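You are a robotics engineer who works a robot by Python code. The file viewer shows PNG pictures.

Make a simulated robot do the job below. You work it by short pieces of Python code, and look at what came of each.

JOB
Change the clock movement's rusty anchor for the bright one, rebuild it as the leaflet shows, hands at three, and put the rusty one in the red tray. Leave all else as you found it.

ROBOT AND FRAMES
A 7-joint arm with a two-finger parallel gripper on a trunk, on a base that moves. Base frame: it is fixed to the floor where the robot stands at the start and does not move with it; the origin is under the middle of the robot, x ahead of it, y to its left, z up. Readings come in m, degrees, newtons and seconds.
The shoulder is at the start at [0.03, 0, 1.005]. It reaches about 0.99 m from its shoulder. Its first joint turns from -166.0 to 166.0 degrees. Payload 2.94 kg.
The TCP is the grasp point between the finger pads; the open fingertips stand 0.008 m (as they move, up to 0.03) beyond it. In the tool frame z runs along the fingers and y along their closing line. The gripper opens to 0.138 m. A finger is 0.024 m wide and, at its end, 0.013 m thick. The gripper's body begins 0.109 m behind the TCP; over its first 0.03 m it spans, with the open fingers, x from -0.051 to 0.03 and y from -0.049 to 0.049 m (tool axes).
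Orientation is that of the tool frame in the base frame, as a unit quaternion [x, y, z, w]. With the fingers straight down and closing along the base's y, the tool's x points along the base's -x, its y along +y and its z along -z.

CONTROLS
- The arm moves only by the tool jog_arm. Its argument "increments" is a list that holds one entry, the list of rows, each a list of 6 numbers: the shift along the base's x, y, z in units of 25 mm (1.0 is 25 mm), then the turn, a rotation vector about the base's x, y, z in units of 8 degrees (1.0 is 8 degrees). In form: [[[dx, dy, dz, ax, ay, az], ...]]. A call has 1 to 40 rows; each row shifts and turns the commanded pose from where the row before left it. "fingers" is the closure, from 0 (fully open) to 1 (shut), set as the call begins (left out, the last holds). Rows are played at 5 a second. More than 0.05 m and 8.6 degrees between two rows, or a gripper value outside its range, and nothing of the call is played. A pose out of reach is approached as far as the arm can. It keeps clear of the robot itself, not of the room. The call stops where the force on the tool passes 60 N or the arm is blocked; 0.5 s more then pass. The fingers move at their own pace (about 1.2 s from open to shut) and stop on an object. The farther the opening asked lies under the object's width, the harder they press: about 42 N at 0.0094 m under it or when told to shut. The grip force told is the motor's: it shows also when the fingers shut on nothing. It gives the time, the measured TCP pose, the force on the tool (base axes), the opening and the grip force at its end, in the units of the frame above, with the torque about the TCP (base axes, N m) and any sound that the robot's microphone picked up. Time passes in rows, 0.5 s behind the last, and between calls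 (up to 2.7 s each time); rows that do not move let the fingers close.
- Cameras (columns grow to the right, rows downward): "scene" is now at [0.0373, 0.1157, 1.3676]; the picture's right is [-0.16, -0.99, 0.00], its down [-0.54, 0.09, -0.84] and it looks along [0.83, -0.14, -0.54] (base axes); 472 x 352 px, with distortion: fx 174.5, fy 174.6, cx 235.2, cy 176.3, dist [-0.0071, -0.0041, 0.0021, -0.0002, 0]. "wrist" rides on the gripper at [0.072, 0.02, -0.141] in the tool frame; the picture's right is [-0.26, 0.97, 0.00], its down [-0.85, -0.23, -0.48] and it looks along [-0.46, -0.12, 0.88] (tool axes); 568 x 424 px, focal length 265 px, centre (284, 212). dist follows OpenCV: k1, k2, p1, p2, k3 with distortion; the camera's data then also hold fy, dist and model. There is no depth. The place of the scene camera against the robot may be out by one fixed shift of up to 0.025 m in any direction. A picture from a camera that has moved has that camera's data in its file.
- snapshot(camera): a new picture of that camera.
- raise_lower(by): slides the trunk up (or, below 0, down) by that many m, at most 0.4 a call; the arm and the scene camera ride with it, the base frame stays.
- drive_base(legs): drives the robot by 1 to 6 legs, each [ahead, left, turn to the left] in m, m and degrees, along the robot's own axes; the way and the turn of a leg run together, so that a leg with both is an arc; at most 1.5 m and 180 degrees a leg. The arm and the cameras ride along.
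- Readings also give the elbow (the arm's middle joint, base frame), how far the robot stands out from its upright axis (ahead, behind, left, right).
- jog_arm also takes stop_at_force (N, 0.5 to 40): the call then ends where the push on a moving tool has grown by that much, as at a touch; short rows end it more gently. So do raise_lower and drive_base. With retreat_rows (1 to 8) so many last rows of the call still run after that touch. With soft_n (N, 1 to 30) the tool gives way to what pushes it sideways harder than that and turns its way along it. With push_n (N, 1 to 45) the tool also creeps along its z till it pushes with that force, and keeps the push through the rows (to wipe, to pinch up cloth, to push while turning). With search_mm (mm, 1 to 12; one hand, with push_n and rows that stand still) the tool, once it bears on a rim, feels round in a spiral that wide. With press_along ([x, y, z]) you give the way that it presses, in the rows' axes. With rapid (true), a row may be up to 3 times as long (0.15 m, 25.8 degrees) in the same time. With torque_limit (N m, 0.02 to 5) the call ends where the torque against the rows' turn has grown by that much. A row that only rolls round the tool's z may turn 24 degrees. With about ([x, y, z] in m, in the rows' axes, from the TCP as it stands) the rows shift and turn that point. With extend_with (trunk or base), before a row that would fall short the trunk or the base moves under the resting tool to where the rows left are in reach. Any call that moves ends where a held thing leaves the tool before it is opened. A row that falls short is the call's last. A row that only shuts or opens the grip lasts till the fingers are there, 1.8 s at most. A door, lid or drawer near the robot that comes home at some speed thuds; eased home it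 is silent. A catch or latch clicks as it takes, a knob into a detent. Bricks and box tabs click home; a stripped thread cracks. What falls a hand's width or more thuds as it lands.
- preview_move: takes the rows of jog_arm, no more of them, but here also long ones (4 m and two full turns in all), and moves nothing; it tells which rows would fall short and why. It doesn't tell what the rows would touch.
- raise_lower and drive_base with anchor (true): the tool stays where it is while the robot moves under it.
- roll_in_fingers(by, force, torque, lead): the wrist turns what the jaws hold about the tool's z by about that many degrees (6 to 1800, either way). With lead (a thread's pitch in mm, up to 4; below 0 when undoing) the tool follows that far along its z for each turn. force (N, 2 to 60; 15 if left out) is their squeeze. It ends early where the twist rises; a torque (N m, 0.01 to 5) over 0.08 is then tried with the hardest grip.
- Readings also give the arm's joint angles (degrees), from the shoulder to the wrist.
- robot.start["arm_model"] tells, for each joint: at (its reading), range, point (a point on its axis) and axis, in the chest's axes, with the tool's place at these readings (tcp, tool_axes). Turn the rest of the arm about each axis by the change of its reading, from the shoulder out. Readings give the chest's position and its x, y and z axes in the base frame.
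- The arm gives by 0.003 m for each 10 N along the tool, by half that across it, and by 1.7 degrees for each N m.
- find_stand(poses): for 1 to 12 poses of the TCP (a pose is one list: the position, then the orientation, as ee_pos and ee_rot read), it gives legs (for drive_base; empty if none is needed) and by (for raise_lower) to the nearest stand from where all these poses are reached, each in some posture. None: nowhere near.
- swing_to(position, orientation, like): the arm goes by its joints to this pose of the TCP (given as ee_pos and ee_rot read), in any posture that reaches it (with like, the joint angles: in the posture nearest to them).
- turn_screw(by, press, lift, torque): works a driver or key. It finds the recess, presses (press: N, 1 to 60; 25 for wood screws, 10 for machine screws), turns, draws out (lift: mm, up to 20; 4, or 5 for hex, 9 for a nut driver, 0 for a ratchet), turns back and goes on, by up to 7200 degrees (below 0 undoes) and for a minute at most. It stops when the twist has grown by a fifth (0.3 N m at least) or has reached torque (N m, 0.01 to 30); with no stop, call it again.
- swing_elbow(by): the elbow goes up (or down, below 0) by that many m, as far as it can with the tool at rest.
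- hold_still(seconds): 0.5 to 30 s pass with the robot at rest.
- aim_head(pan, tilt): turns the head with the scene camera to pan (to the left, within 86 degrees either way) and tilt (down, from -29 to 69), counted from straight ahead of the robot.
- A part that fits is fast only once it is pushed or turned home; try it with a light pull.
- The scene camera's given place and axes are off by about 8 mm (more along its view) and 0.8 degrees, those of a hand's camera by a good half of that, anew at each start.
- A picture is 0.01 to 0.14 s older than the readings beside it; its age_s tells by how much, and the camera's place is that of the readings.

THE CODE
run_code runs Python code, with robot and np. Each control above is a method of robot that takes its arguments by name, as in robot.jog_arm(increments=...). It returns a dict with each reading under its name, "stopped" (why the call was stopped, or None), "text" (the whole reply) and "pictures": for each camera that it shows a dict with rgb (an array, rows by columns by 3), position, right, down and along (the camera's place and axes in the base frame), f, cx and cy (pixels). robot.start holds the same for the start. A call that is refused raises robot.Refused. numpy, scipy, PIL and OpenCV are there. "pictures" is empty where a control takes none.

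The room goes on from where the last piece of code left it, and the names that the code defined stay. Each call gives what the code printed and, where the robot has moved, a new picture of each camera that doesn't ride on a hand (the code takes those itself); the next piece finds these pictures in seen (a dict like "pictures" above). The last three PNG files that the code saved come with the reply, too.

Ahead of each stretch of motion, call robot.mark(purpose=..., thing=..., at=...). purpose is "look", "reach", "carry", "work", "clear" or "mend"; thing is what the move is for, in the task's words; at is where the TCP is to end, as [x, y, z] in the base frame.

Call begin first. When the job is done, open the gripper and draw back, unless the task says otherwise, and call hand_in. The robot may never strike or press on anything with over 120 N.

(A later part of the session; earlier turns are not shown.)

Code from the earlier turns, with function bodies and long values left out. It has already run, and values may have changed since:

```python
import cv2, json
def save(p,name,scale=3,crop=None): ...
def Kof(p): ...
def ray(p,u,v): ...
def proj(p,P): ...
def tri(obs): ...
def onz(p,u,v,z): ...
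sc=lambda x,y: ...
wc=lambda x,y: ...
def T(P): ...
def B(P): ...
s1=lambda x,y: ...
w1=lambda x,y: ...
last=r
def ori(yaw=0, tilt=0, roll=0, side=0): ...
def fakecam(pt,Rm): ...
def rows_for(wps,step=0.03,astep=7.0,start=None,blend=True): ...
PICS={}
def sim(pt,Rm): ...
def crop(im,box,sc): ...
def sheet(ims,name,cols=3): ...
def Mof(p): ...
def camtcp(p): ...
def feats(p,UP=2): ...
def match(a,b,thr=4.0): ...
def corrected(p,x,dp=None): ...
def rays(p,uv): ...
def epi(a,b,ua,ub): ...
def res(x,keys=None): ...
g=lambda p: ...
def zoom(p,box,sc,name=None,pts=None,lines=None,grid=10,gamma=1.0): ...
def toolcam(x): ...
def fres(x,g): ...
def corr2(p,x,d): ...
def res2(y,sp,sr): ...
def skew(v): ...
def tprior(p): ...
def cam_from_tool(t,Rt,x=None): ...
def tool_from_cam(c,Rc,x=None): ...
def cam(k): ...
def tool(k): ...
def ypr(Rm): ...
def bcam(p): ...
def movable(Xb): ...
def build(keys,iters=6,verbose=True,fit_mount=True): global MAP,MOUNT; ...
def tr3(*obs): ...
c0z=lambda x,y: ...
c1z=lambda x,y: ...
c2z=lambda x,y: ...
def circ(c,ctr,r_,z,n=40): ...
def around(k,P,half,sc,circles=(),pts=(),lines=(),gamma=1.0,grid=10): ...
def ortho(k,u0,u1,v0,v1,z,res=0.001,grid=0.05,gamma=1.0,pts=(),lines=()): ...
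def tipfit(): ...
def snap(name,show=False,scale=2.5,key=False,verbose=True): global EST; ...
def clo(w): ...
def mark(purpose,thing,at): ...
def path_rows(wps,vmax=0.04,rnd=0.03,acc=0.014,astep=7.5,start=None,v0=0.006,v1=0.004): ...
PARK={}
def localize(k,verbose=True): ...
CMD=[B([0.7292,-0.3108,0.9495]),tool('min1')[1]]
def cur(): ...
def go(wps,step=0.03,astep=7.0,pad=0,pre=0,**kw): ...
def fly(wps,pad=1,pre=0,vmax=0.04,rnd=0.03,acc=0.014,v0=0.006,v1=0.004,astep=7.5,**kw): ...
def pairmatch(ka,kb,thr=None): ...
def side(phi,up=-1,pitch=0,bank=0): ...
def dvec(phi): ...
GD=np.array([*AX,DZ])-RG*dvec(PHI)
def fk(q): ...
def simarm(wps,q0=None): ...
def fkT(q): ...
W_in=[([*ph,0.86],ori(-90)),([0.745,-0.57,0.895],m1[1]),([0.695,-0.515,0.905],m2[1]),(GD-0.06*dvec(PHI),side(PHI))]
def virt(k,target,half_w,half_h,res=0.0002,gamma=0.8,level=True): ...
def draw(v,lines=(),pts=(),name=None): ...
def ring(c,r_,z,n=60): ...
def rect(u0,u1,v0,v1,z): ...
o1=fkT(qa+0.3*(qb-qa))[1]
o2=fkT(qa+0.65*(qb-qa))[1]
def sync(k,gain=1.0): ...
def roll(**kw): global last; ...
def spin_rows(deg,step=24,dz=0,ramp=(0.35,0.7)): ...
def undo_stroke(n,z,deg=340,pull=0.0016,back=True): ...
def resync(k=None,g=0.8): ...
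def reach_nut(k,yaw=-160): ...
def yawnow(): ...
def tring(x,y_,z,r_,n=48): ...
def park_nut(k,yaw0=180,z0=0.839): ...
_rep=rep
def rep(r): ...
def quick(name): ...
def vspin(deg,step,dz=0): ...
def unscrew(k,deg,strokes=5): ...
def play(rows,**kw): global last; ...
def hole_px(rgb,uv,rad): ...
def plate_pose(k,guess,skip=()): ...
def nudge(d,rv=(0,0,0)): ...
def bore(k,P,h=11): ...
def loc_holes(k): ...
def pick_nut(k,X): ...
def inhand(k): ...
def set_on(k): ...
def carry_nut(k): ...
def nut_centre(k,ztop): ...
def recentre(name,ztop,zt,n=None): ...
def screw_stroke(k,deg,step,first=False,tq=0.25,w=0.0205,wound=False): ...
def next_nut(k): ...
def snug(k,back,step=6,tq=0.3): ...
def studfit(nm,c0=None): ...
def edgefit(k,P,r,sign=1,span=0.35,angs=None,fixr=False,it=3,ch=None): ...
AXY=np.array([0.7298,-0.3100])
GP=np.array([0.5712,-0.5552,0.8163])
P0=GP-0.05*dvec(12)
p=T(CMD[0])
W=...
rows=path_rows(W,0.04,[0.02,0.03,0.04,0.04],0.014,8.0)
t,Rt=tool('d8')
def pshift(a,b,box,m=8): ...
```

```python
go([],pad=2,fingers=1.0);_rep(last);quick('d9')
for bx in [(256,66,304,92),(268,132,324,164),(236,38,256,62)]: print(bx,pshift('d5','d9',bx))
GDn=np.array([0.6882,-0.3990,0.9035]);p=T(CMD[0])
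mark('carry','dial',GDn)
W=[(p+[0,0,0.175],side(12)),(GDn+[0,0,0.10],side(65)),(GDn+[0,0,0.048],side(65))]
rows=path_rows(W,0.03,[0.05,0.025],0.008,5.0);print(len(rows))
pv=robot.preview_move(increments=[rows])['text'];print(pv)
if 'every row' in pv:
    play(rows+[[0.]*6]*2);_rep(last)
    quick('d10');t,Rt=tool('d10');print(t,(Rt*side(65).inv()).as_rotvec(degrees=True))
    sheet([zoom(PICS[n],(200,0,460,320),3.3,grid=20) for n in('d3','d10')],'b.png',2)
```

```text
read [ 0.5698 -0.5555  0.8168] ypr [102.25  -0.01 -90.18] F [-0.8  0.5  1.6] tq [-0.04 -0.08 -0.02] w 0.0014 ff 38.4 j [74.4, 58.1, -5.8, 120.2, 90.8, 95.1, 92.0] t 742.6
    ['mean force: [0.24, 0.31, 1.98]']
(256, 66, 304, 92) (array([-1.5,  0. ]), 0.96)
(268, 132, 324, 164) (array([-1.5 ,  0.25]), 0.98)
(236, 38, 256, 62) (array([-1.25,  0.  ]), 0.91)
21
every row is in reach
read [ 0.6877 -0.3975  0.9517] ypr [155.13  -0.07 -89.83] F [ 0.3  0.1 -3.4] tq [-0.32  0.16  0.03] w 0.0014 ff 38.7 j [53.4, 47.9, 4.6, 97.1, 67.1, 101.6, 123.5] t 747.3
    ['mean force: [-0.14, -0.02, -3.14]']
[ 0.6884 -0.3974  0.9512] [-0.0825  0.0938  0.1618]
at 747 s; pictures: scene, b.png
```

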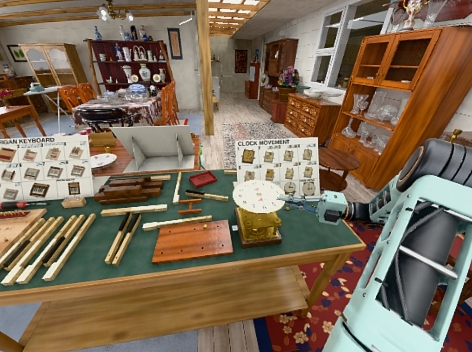

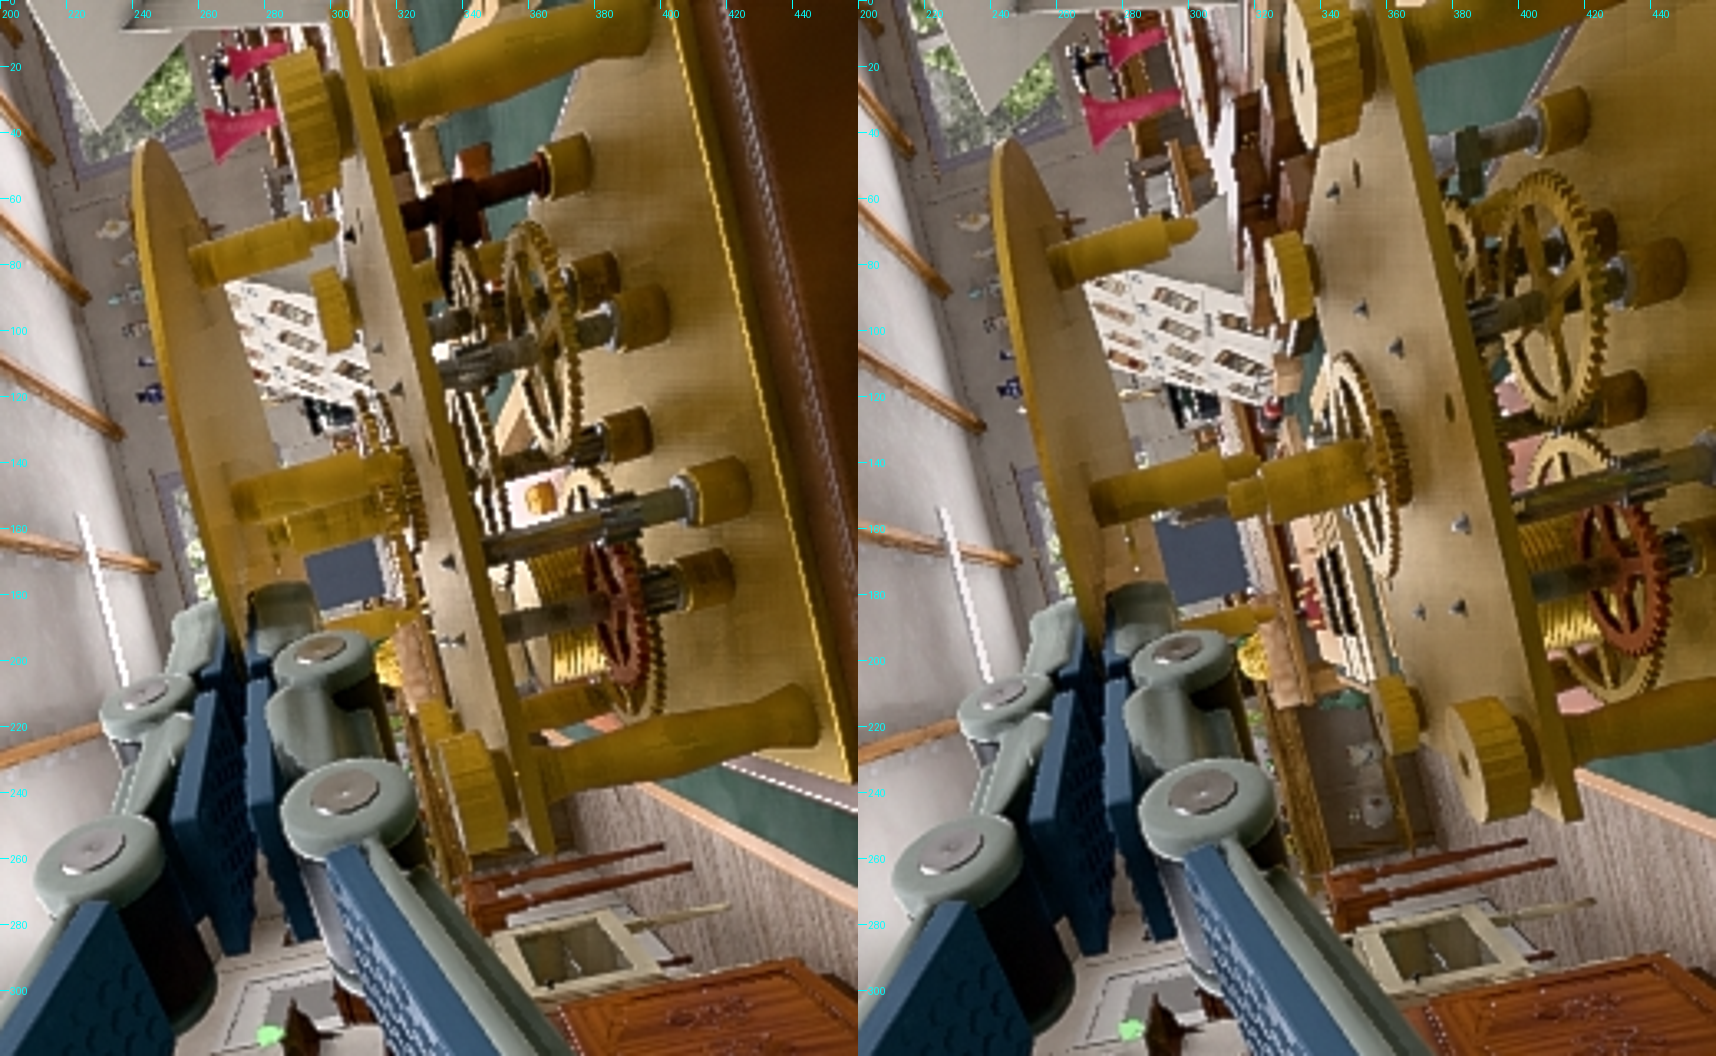

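```python
for bx in [(256,70,290,90),(268,140,300,162),(236,40,254,62),(292,184,316,196)]: print(bx,pshift('d3','d10',bx,4))
resync('d10',0.5)
go([(GDn+[0,0,0.0145],side(65))],step=0.004,stop_at_force=3,pad=1);_rep(last)
quick('d11');t,Rt=tool('d11');print(t,(Rt*side(65).inv()).as_rotvec(degrees=True))
for bx in [(280,10,315,62),(330,215,372,262),(385,130,430,185),(360,30,400,100),(305,60,345,180)]: print(bx,pshift('d3','d11',bx,6))
sheet([zoom(PICS[n],(240,20,400,270),5,grid=20) for n in('d3','d11')],'b.png',2)
```

```text
(256, 70, 290, 90) (array([0., 0.]), 0.8)
(268, 140, 300, 162) (array([0.75, 0.25]), 0.53)
(236, 40, 254, 62) (array([0.25, 0.  ]), 0.9)
(292, 184, 316, 196) (array([ 0.5 , -0.75]), 0.79)
read [ 0.6881 -0.4004  0.9176] ypr [155.05  -0.16 -89.91] F [-0.3 -0.6 -3. ] tq [-0.27  0.12  0.02] w 0.0014 ff 38.2 j [53.3, 52.1, 4.2, 95.9, 66.4, 100.7, 120.8] t 749.5
[ 0.6883 -0.4006  0.9179] [-0.0062  0.0516  0.0806]
(280, 10, 315, 62) (array([ 0.25, -0.25]), 0.94)
(330, 215, 372, 262) (array([-0.25,  0.25]), 0.94)
(385, 130, 430, 185) (array([-0.25,  0.5 ]), 0.97)
(360, 30, 400, 100) (array([0.25, 0.25]), 0.91)
(305, 60, 345, 180) (array([0., 0.]), 0.89)
at 750 s; pictures: scene, b.png
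```

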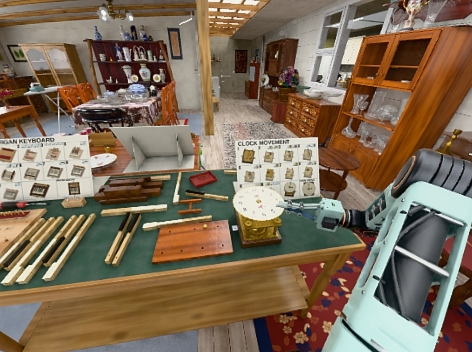

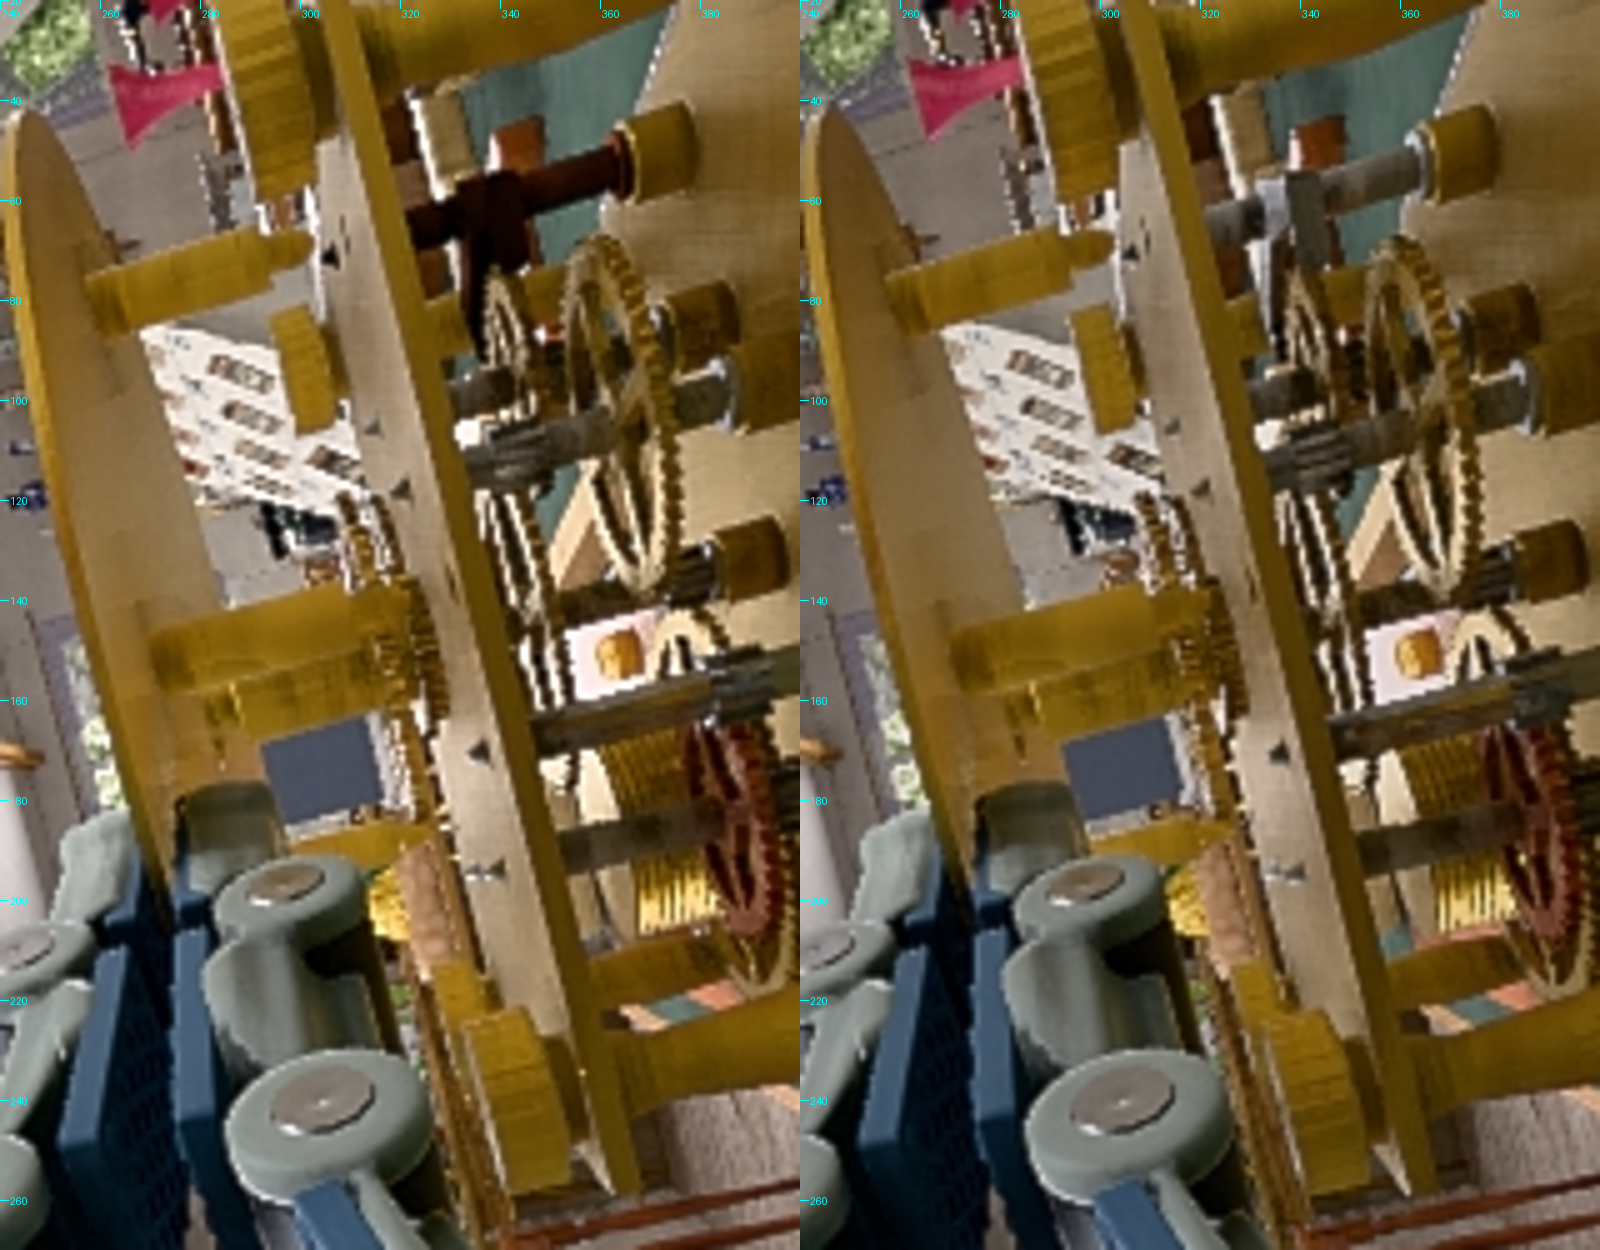

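```python
resync('d11',0.85)
tgd=np.array([0.6881,-0.3987])
go([([*tgd,0.9122],side(65))],step=0.0012,stop_at_force=3,pad=1);_rep(last)
quick('d12');t,Rt=tool('d12');print(t,(Rt*side(65).inv()).as_rotvec(degrees=True))
sheet([zoom(PICS[n],(260,40,380,220),5,grid=20) for n in('d11','d12','d2')],'b.png',3)
```

```text
read [ 0.6885 -0.3986  0.9116] ypr [155.05   0.16 -90.09] F [-0.7 -0.6 -3.2] tq [-0.34  0.17 -0.02] w 0.0014 ff 37.8 j [53.2, 52.8, 4.3, 96.0, 66.3, 100.3, 119.7] t 750.9
[ 0.6886 -0.3986  0.9116] [ 0.0768 -0.1934  0.1254]
at 751 s; pictures: scene, b.png
```

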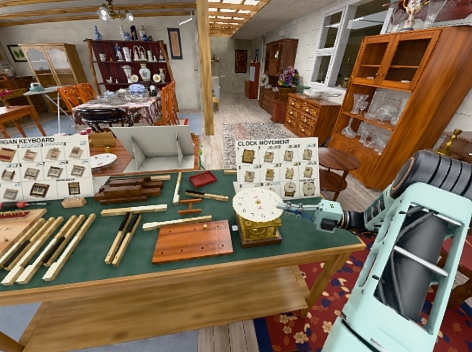

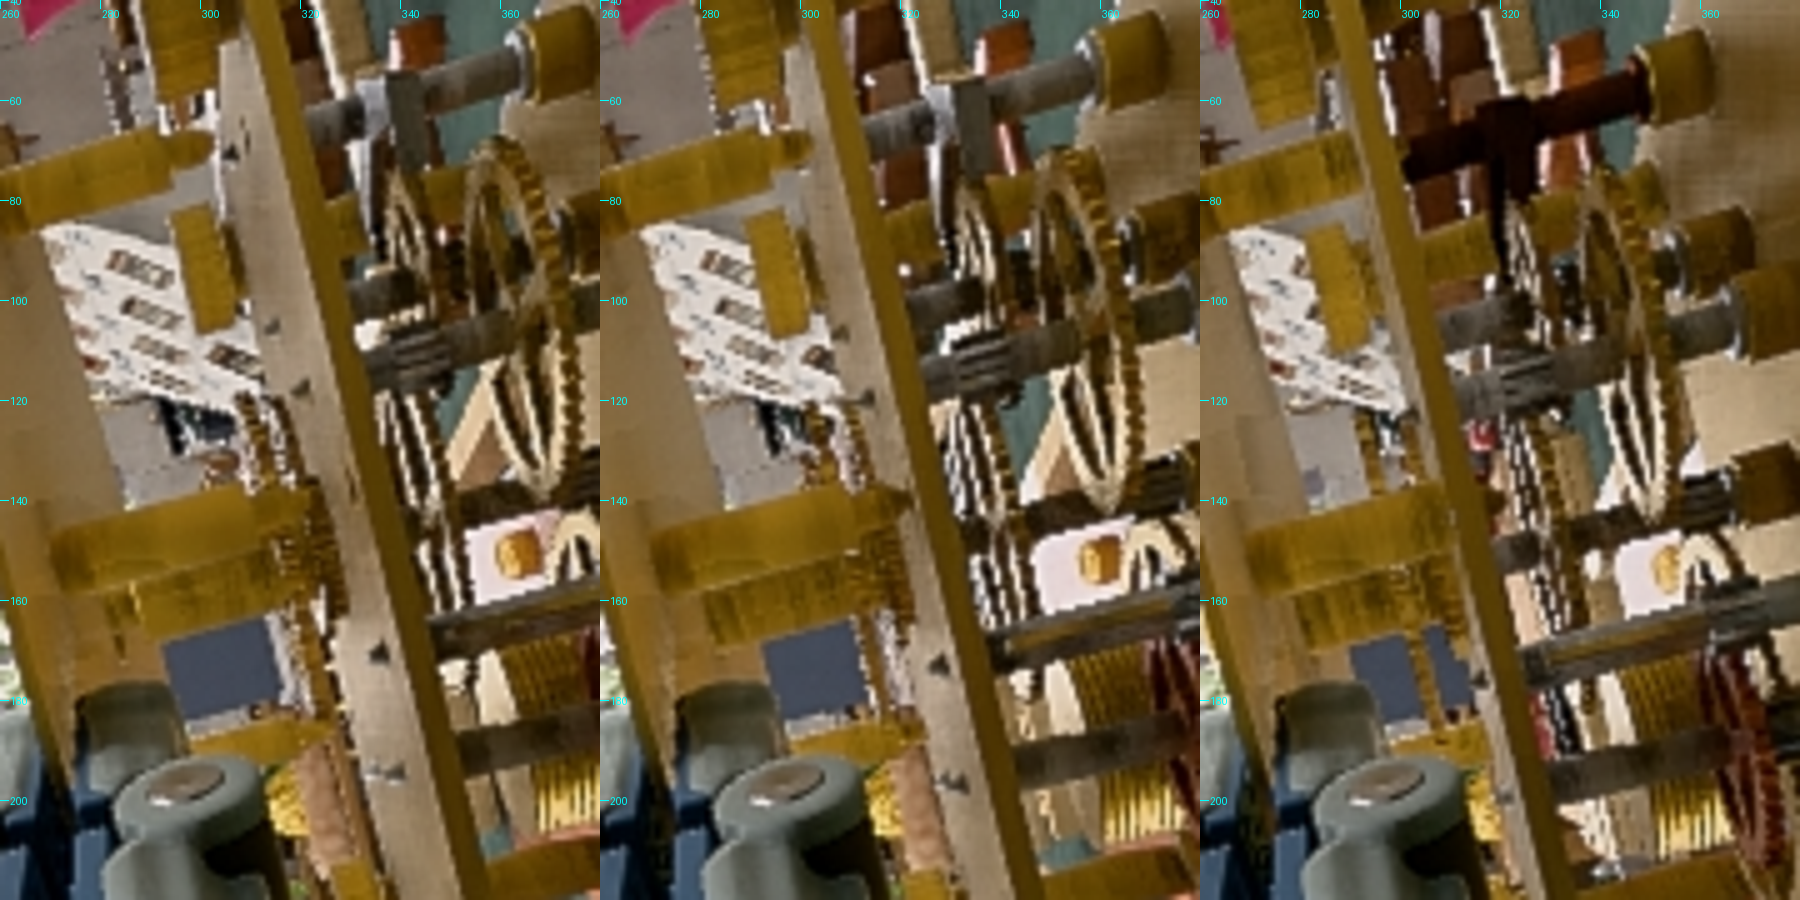

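```python
p=T(CMD[0])
go([([p[0],p[1],0.9028],side(65))],step=0.001,stop_at_force=5,pad=2);_rep(last)
quick('d13');t,Rt=tool('d13');print(t,(Rt*side(65).inv()).as_rotvec(degrees=True))
sheet([zoom(PICS[n],(230,20,370,260),5,grid=20) for n in('d2','d13')],'b.png',3)
```

```text
read [ 0.6874 -0.3984  0.9046] ypr [155.13   0.05 -90.49] F [ 0.7 -0.5 -1.8] tq [-0.04  0.08  0.01] w 0.0014 ff 38.2 j [53.2, 54.0, 4.3, 95.6, 66.2, 100.3, 119.1] t 753.5
    ['mean force: [-0.17, -0.62, -2.16]']
[ 0.6878 -0.3982  0.9039] [ 0.444  -0.1114  0.1155]
at 754 s; pictures: scene
```

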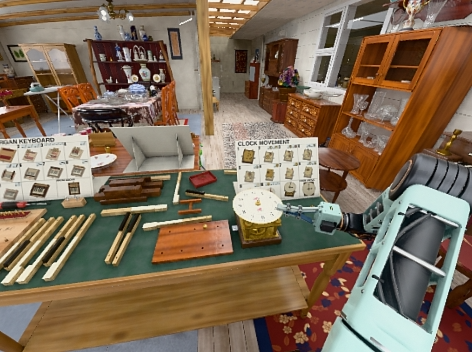

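```python
sheet([zoom(PICS[n],(230,20,370,260),5,grid=20) for n in('d2','d13')],'b.png',2)
```

```text
at 754 s; pictures: b.png
```

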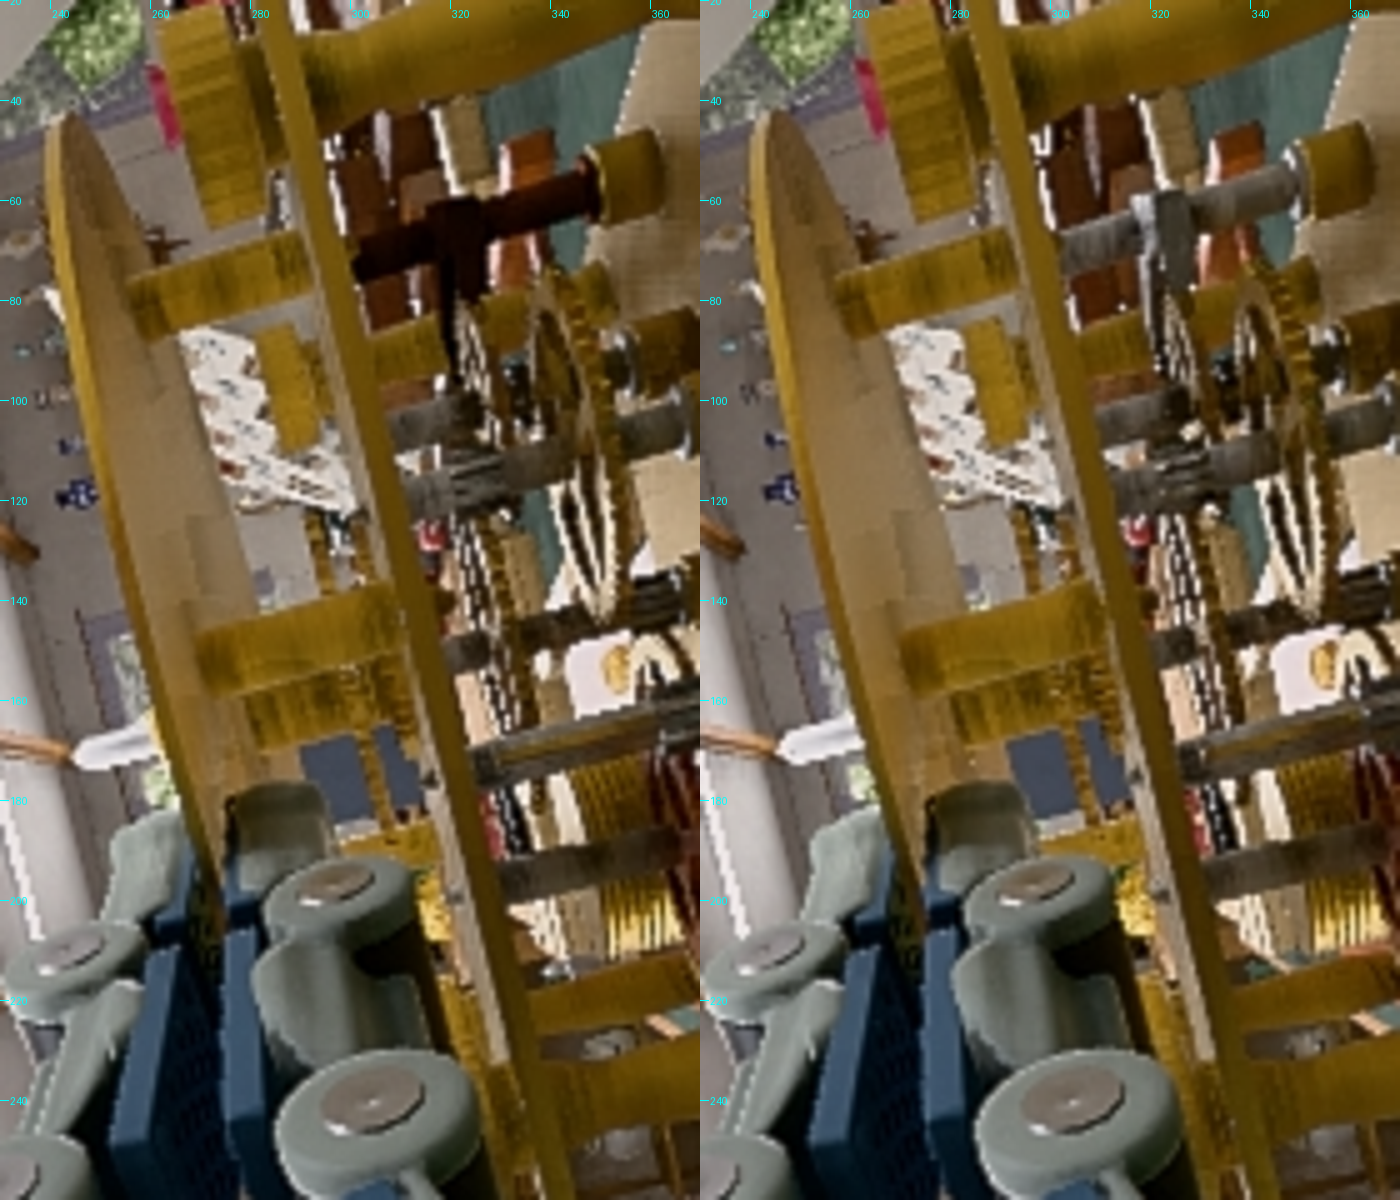

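```python
mark('clear','dial',GDn-0.06*dvec(65))
go([],pad=1,fingers=clo(0.024));quick('d14');resync('d14',0.8)
for bx in [(256,70,290,90),(268,140,300,162),(236,40,254,62),(280,10,300,62),(320,215,345,262)]: print(bx,pshift('d1','d14',bx,4))
sheet([zoom(PICS[n],(230,20,370,280),5,grid=20) for n in('d1','d14')],'a.png',2)
qh=np.array([0.800,-0.6065])
W=[(W_in[3][0],side(65)),W_in[2],W_in[1],([*qh,0.86],ori(-90)),([*qh,0.835],ori(-90))]
rows=path_rows(W,0.04,[0.015,0.03,0.03,0.015],0.012,8.0);print(len(rows))
pv=robot.preview_move(increments=[rows])['text'];print(pv)
if 'every row' in pv and len(rows)<=38:
    mark('reach','hour hand',[*qh,0.811])
    play(rows+[[0.]*6]*2);_rep(last)
    snap('hr6')
    sheet([zoom(PICS[n],(178,100,378,300),4,grid=20) for n in('hr5','hr6')],'b.png',2)
```

```text
(256, 70, 290, 90) (array([ 0.25, -0.5 ]), 0.96)
(268, 140, 300, 162) (array([1., 0.]), 0.92)
(236, 40, 254, 62) (array([ 1.  , -1.25]), 0.88)
(280, 10, 300, 62) (array([ 0. , -1.5]), 0.8)
(320, 215, 345, 262) (array([4., 0.]), 0.12)
22
every row is in reach
read [ 0.7999 -0.6062  0.8353] ypr [-90.26   0.     0.  ] F [-0.3 -0.1  0.9] tq [-0.03 -0.02 -0.02] w 0.0226 ff 0.0 j [31.1, 56.7, -4.1, 49.4, 3.6, 74.1, 56.2] t 759.0
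    ['mean force: [-0.06, -0.01, 0.19]']
hr6 tcp [ 0.7994 -0.607   0.8348] ypr [-90.29  -0.01   0.04] n 86 med 1.58 sd [0.1  0.09 0.16] vs reading [-0.8 -0.6 -0.6]
at 759 s; pictures: scene, a.png, b.png
```

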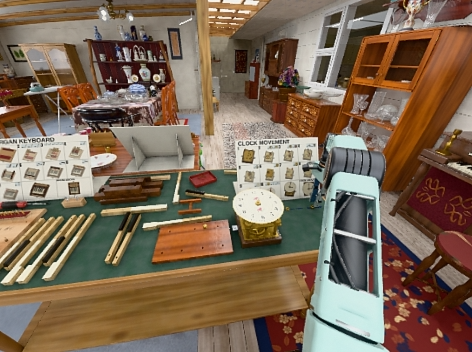

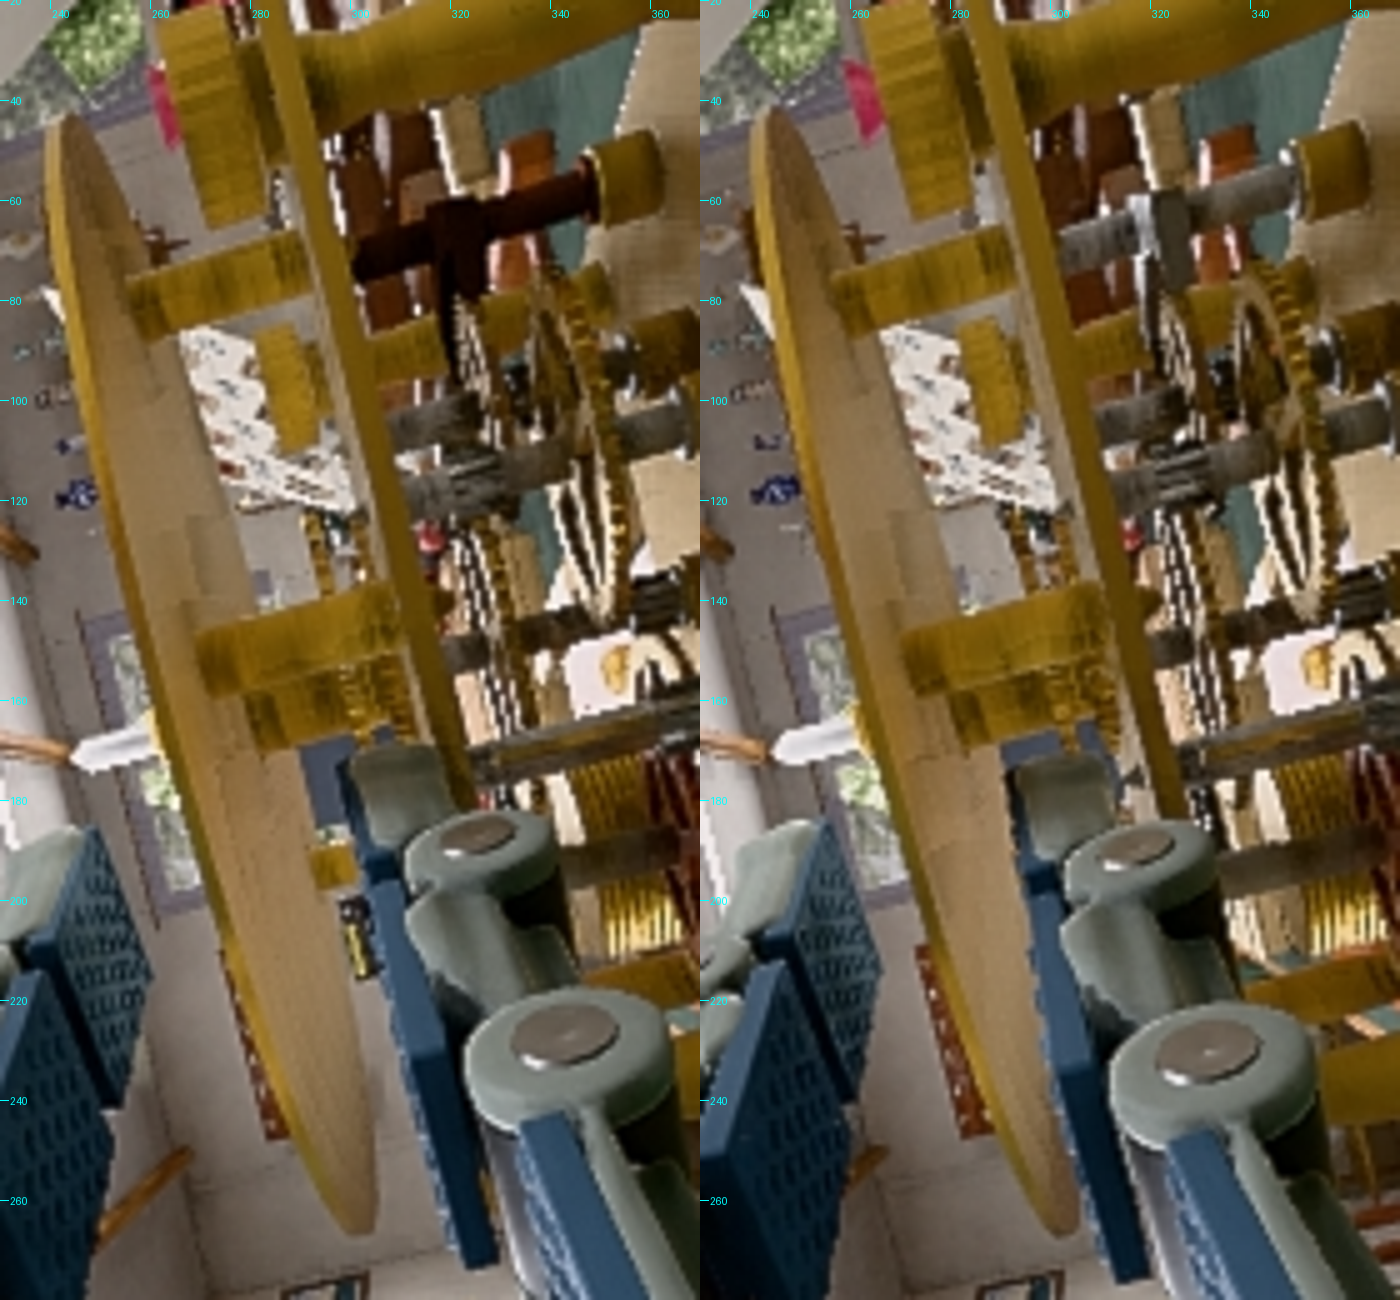

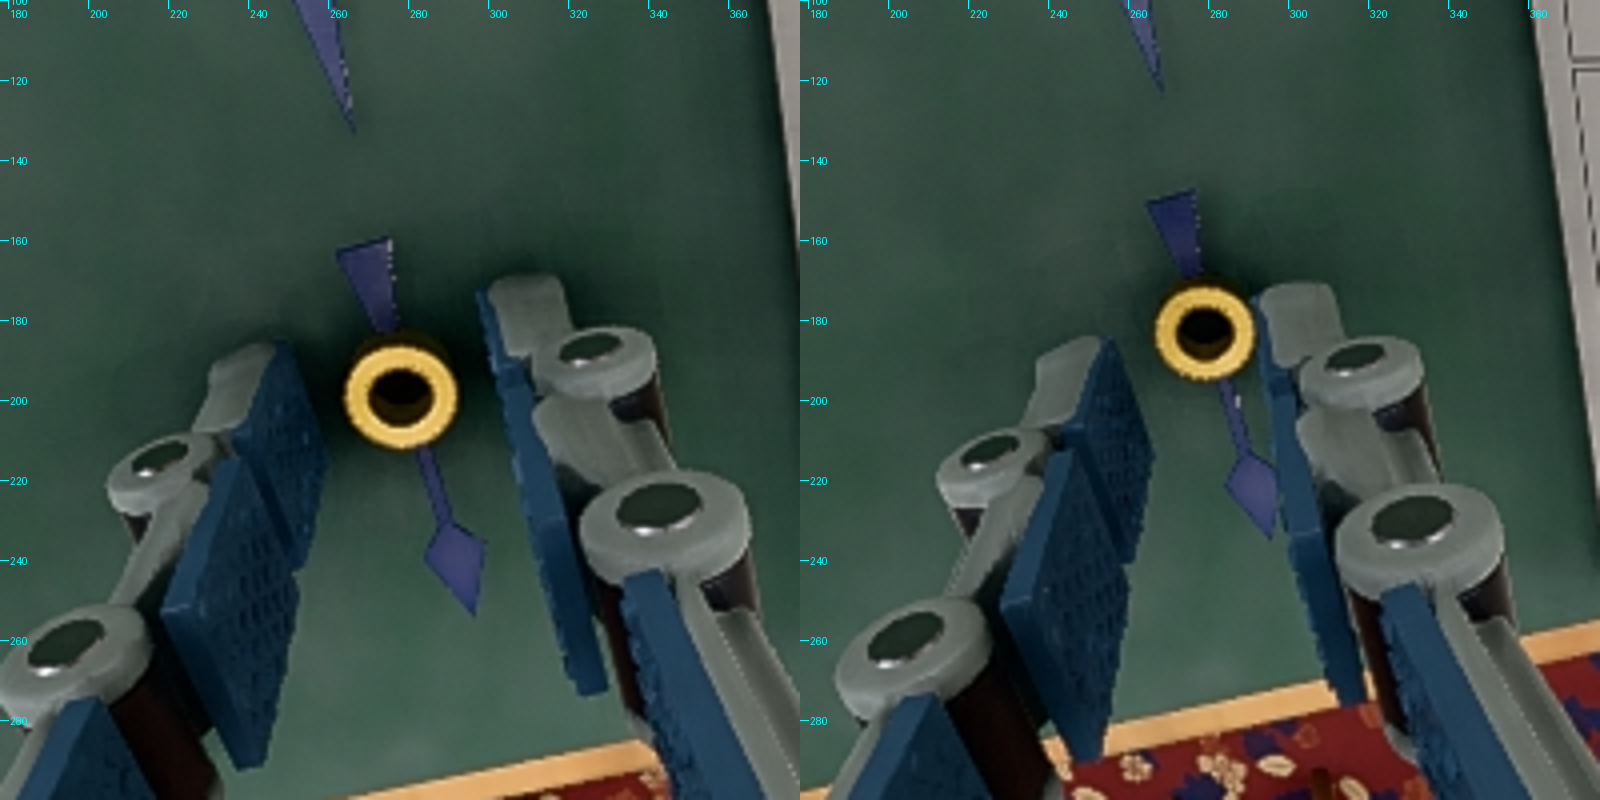

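```python
for nm in('hr5','hr6'):
    P,rr,e=edgefit(nm,[*qh,0.7907],0.0093,sign=-1,span=0.25);print(nm,tool(nm)[0],P,rr,e,proj(cam(nm),P),(P-tool(nm)[0])*1000)
Xh=P.copy()
resync('hr6',0.8)
fly([([Xh[0],Xh[1],0.8112],ori(-90))],vmax=0.008,pad=1,fingers=clo(0.033),stop_at_force=5);_rep(last)
snap('hr7');P,rr,e=edgefit('hr7',[*qh,0.7907],0.0093,sign=-1,span=0.25);off=(P-tool('hr7')[0]);print(P,proj(cam('hr7'),P),off*1000)
if np.abs(off[:2]).max()<0.0015 and abs(off[2]+0.0205)<0.0016:
    go([],pad=2,fingers=clo(0.009));_rep(last)
    snap('hr8');P,rr,e=edgefit('hr8',[*qh,0.7907],0.0057,span=0.25);print(P,rr,proj(cam('hr8'),P),(P-tool('hr8')[0])*1000)
    sheet([zoom(PICS[n],(238,150,318,265),7,grid=20) for n in('hr1','hr4','hr8')],'a.png',3)
```

```text
hr5 [ 0.7999 -0.6066  0.8116] [ 0.7999 -0.6069  0.7907] 0.008982645226984968 0.05867363940993753 [[278.2719 199.5349]] [  0.0274  -0.3801 -20.909 ]
hr6 [ 0.7994 -0.607   0.8348] [ 0.8003 -0.6057  0.7907] 0.008834655038764275 0.06853873267025477 [[279.2384 183.5452]] [  0.9296   1.279  -44.1184]
read [ 0.8005 -0.6062  0.8104] ypr [-89.85   0.16   0.02] F [ 0.4 -0.2  0.2] tq [-0.    0.03  0.01] w 0.032 ff 0.0 j [30.9, 58.0, -4.0, 50.9, 3.6, 71.3, 55.8] t 760.5
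hr7 tcp [ 0.8006 -0.6053  0.8108] ypr [-89.83   0.12  -0.04] n 54 med 1.44 sd [0.09 0.1  0.18] vs reading [-0.7  0.1 -0.4]
[ 0.8003 -0.6057  0.7907] [[277.7361 200.324 ]] [ -0.3336  -0.4624 -20.1205]
read [ 0.8005 -0.6062  0.8104] ypr [-89.85   0.16   0.02] F [-0.4 -0.1  0.5] tq [ 0.02  0.   -0.01] w 0.0179 ff 38.1 j [30.9, 58.0, -4.0, 50.9, 3.6, 71.3, 55.8] t 761.5
    ['mean force: [0.04, 0.07, 0.06]']
hr8 tcp [ 0.8005 -0.6053  0.811 ] ypr [-89.81   0.1   -0.02] n 57 med 1.57 sd [0.1  0.1  0.18] vs reading [-0.8  0.  -0.2]
[ 0.8007 -0.6057  0.7907] 0.0054649530987208724 [[278.3579 199.8538]] [  0.124   -0.3465 -20.3284]
at 761 s; pictures: scene, a.png
```

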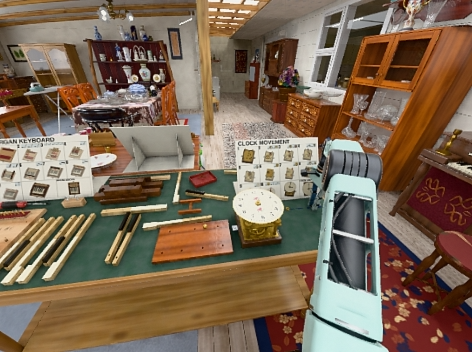

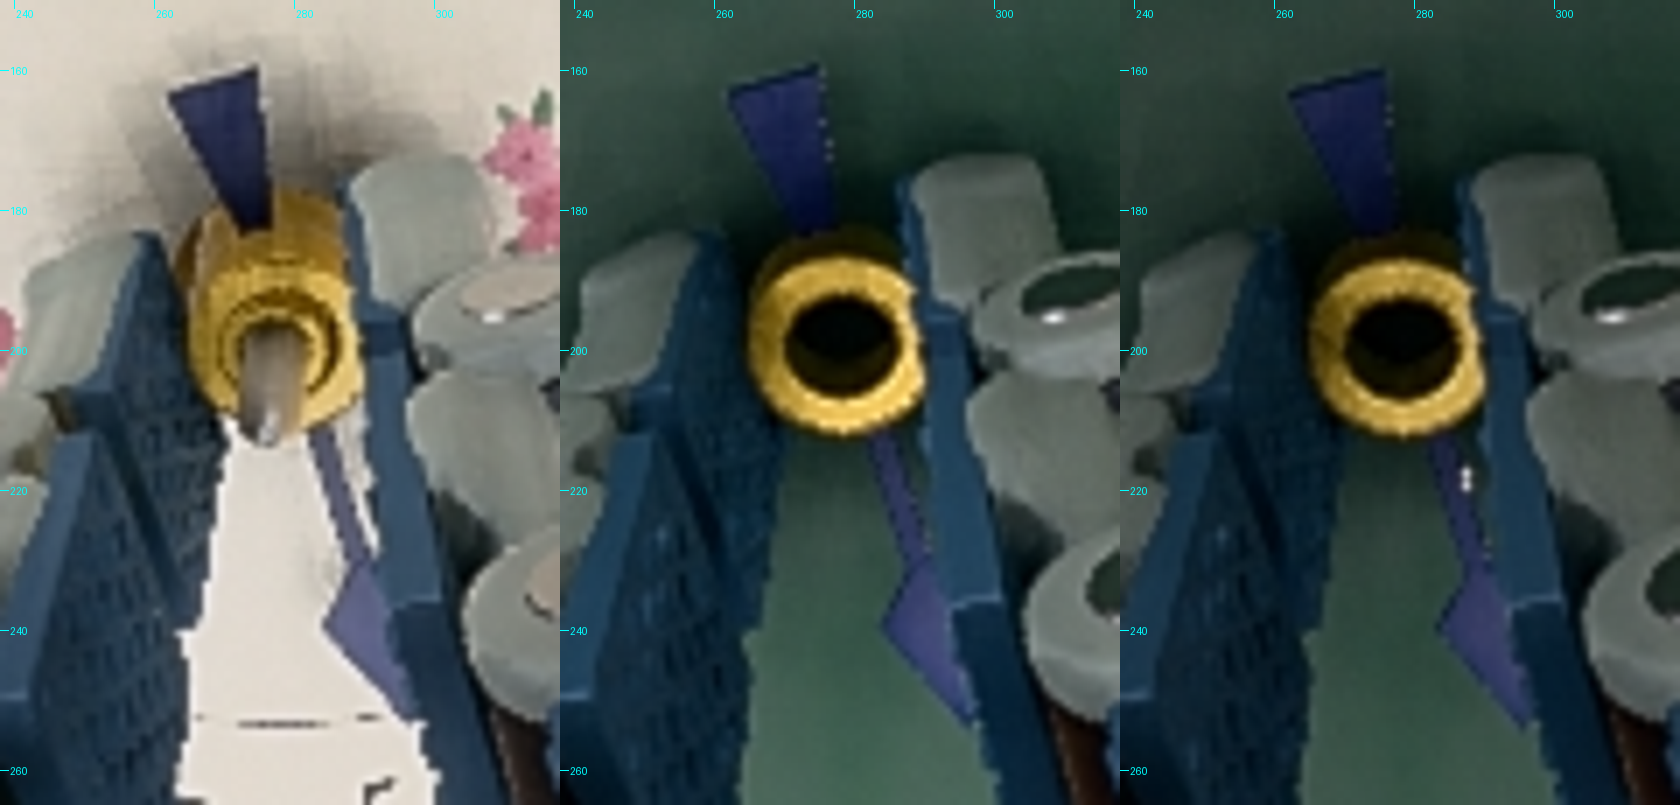

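```python
resync('hr8',1.0);p=T(CMD[0])
tg=np.array([0.7299,-0.3093])
mark('carry','hour hand',[*tg,0.9402])
fly([([p[0],p[1],0.90],ori(-90)),([0.765,-0.46,0.995],ori(-90)),([*tg,0.995],ori(-90)),([*tg,0.975],ori(-90))],rnd=[0.04,0.05,0.012],pad=2);_rep(last)
snap('hr9')
sheet([zoom(PICS[n],(218,140,338,270),6,grid=20) for n in('hr2','hr9')],'a.png',2);print(tool('hr2')[0],tool('hr1')[0])
```

```text
read [ 0.7297 -0.3092  0.9746] ypr [-89.85   0.25  -0.04] F [ 0.8 -0.6  0.4] tq [ 0.03 -0.01  0.01] w 0.0179 ff 37.7 j [6.9, 19.7, -0.5, 89.5, 0.2, 70.8, 82.6] t 764.5
    ['mean force: [0.14, 0.35, -0.26]']
hr9 tcp [ 0.7303 -0.3088  0.9743] ypr [-89.8    0.05  -0.06] n 559 med 0.36 sd [0.12 0.07 0.15] vs reading [-0.4 -0.1 -0.1]
[ 0.7304 -0.3094  0.9564] [ 0.7307 -0.3094  0.941 ]
at 765 s; pictures: scene, a.png
```

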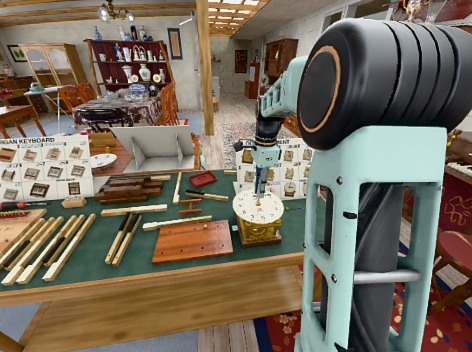

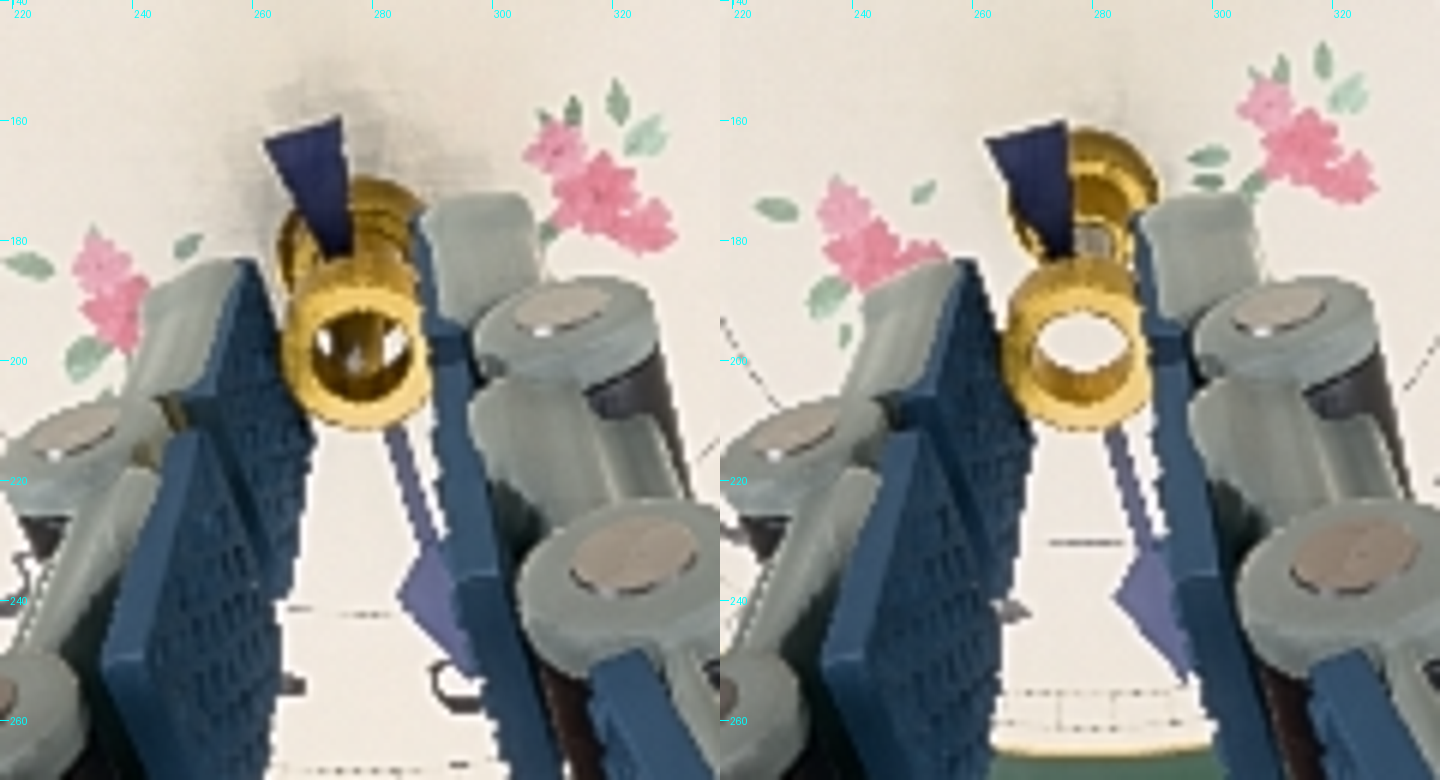

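```python
p=T(CMD[0]);print(p)
go([([p[0],p[1]-0.0003,0.956],ori(-90))],step=0.004,stop_at_force=3);_rep(last)
snap('hr10');t=tool('hr10')[0]
sheet([zoom(PICS[n],(248,160,308,220),12,grid=20) for n in('hr2','hr10')],'a.png',2)
if not last['stopped'] and np.abs(t[:2]-[0.7303,-0.3094]).max()<0.0008:
    p=T(CMD[0])
    go([([p[0],p[1],0.9385],ori(-90))],step=0.0012,stop_at_force=3);_rep(last)
    snap('hr11')
    sheet([zoom(PICS[n],(218,140,338,290),5,grid=20) for n in('hr1','hr11')],'b.png',2)
```

```text
[ 0.7299 -0.3093  0.975 ]
read [ 0.7293 -0.3105  0.9562] ypr [-89.85   0.16   0.02] F [ 0.1  0.2 -0.6] tq [-0.02 -0.06 -0.03] w 0.0179 ff 38.1 j [6.9, 20.4, -0.6, 91.6, 0.3, 68.0, 82.5] t 765.9
hr10 tcp [ 0.73   -0.3099  0.9558] ypr [-89.79   0.03   0.01] n 496 med 0.4 sd [0.1  0.06 0.12] vs reading [ 0.1  0.2 -0.1]
read [ 0.7287 -0.3101  0.9507] ypr [-89.85   0.16   0.02] F [ 0.6 -0.1 -0.8] tq [-0.03  0.01  0.01] w 0.0179 ff 37.2 j [6.9, 20.7, -0.6, 92.1, 0.3, 67.2, 82.5] t 767.9
    ["stopped in row 7: the force on the tool changed by as much as was asked; the commanded pose now lies on the row's line, as far along as the tool got"]
read [ 0.7287 -0.3101  0.9507] ypr [-89.85   0.16   0.02] F [ 0.6 -0.1 -0.8] tq [-0.03  0.01  0.01] w 0.0179 ff 37.2 j [6.9, 20.7, -0.6, 92.1, 0.3, 67.2, 82.5] t 767.9
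    ["stopped in row 7: the force on the tool changed by as much as was asked; the commanded pose now lies on the row's line, as far along as the tool got"]
hr11 tcp [ 0.7299 -0.3099  0.9506] ypr [-89.8    0.01  -0.01] n 478 med 0.41 sd [0.12 0.07 0.15] vs reading [ 0.2 -0.3  0.3]
at 768 s; pictures: scene, a.png, b.png
```

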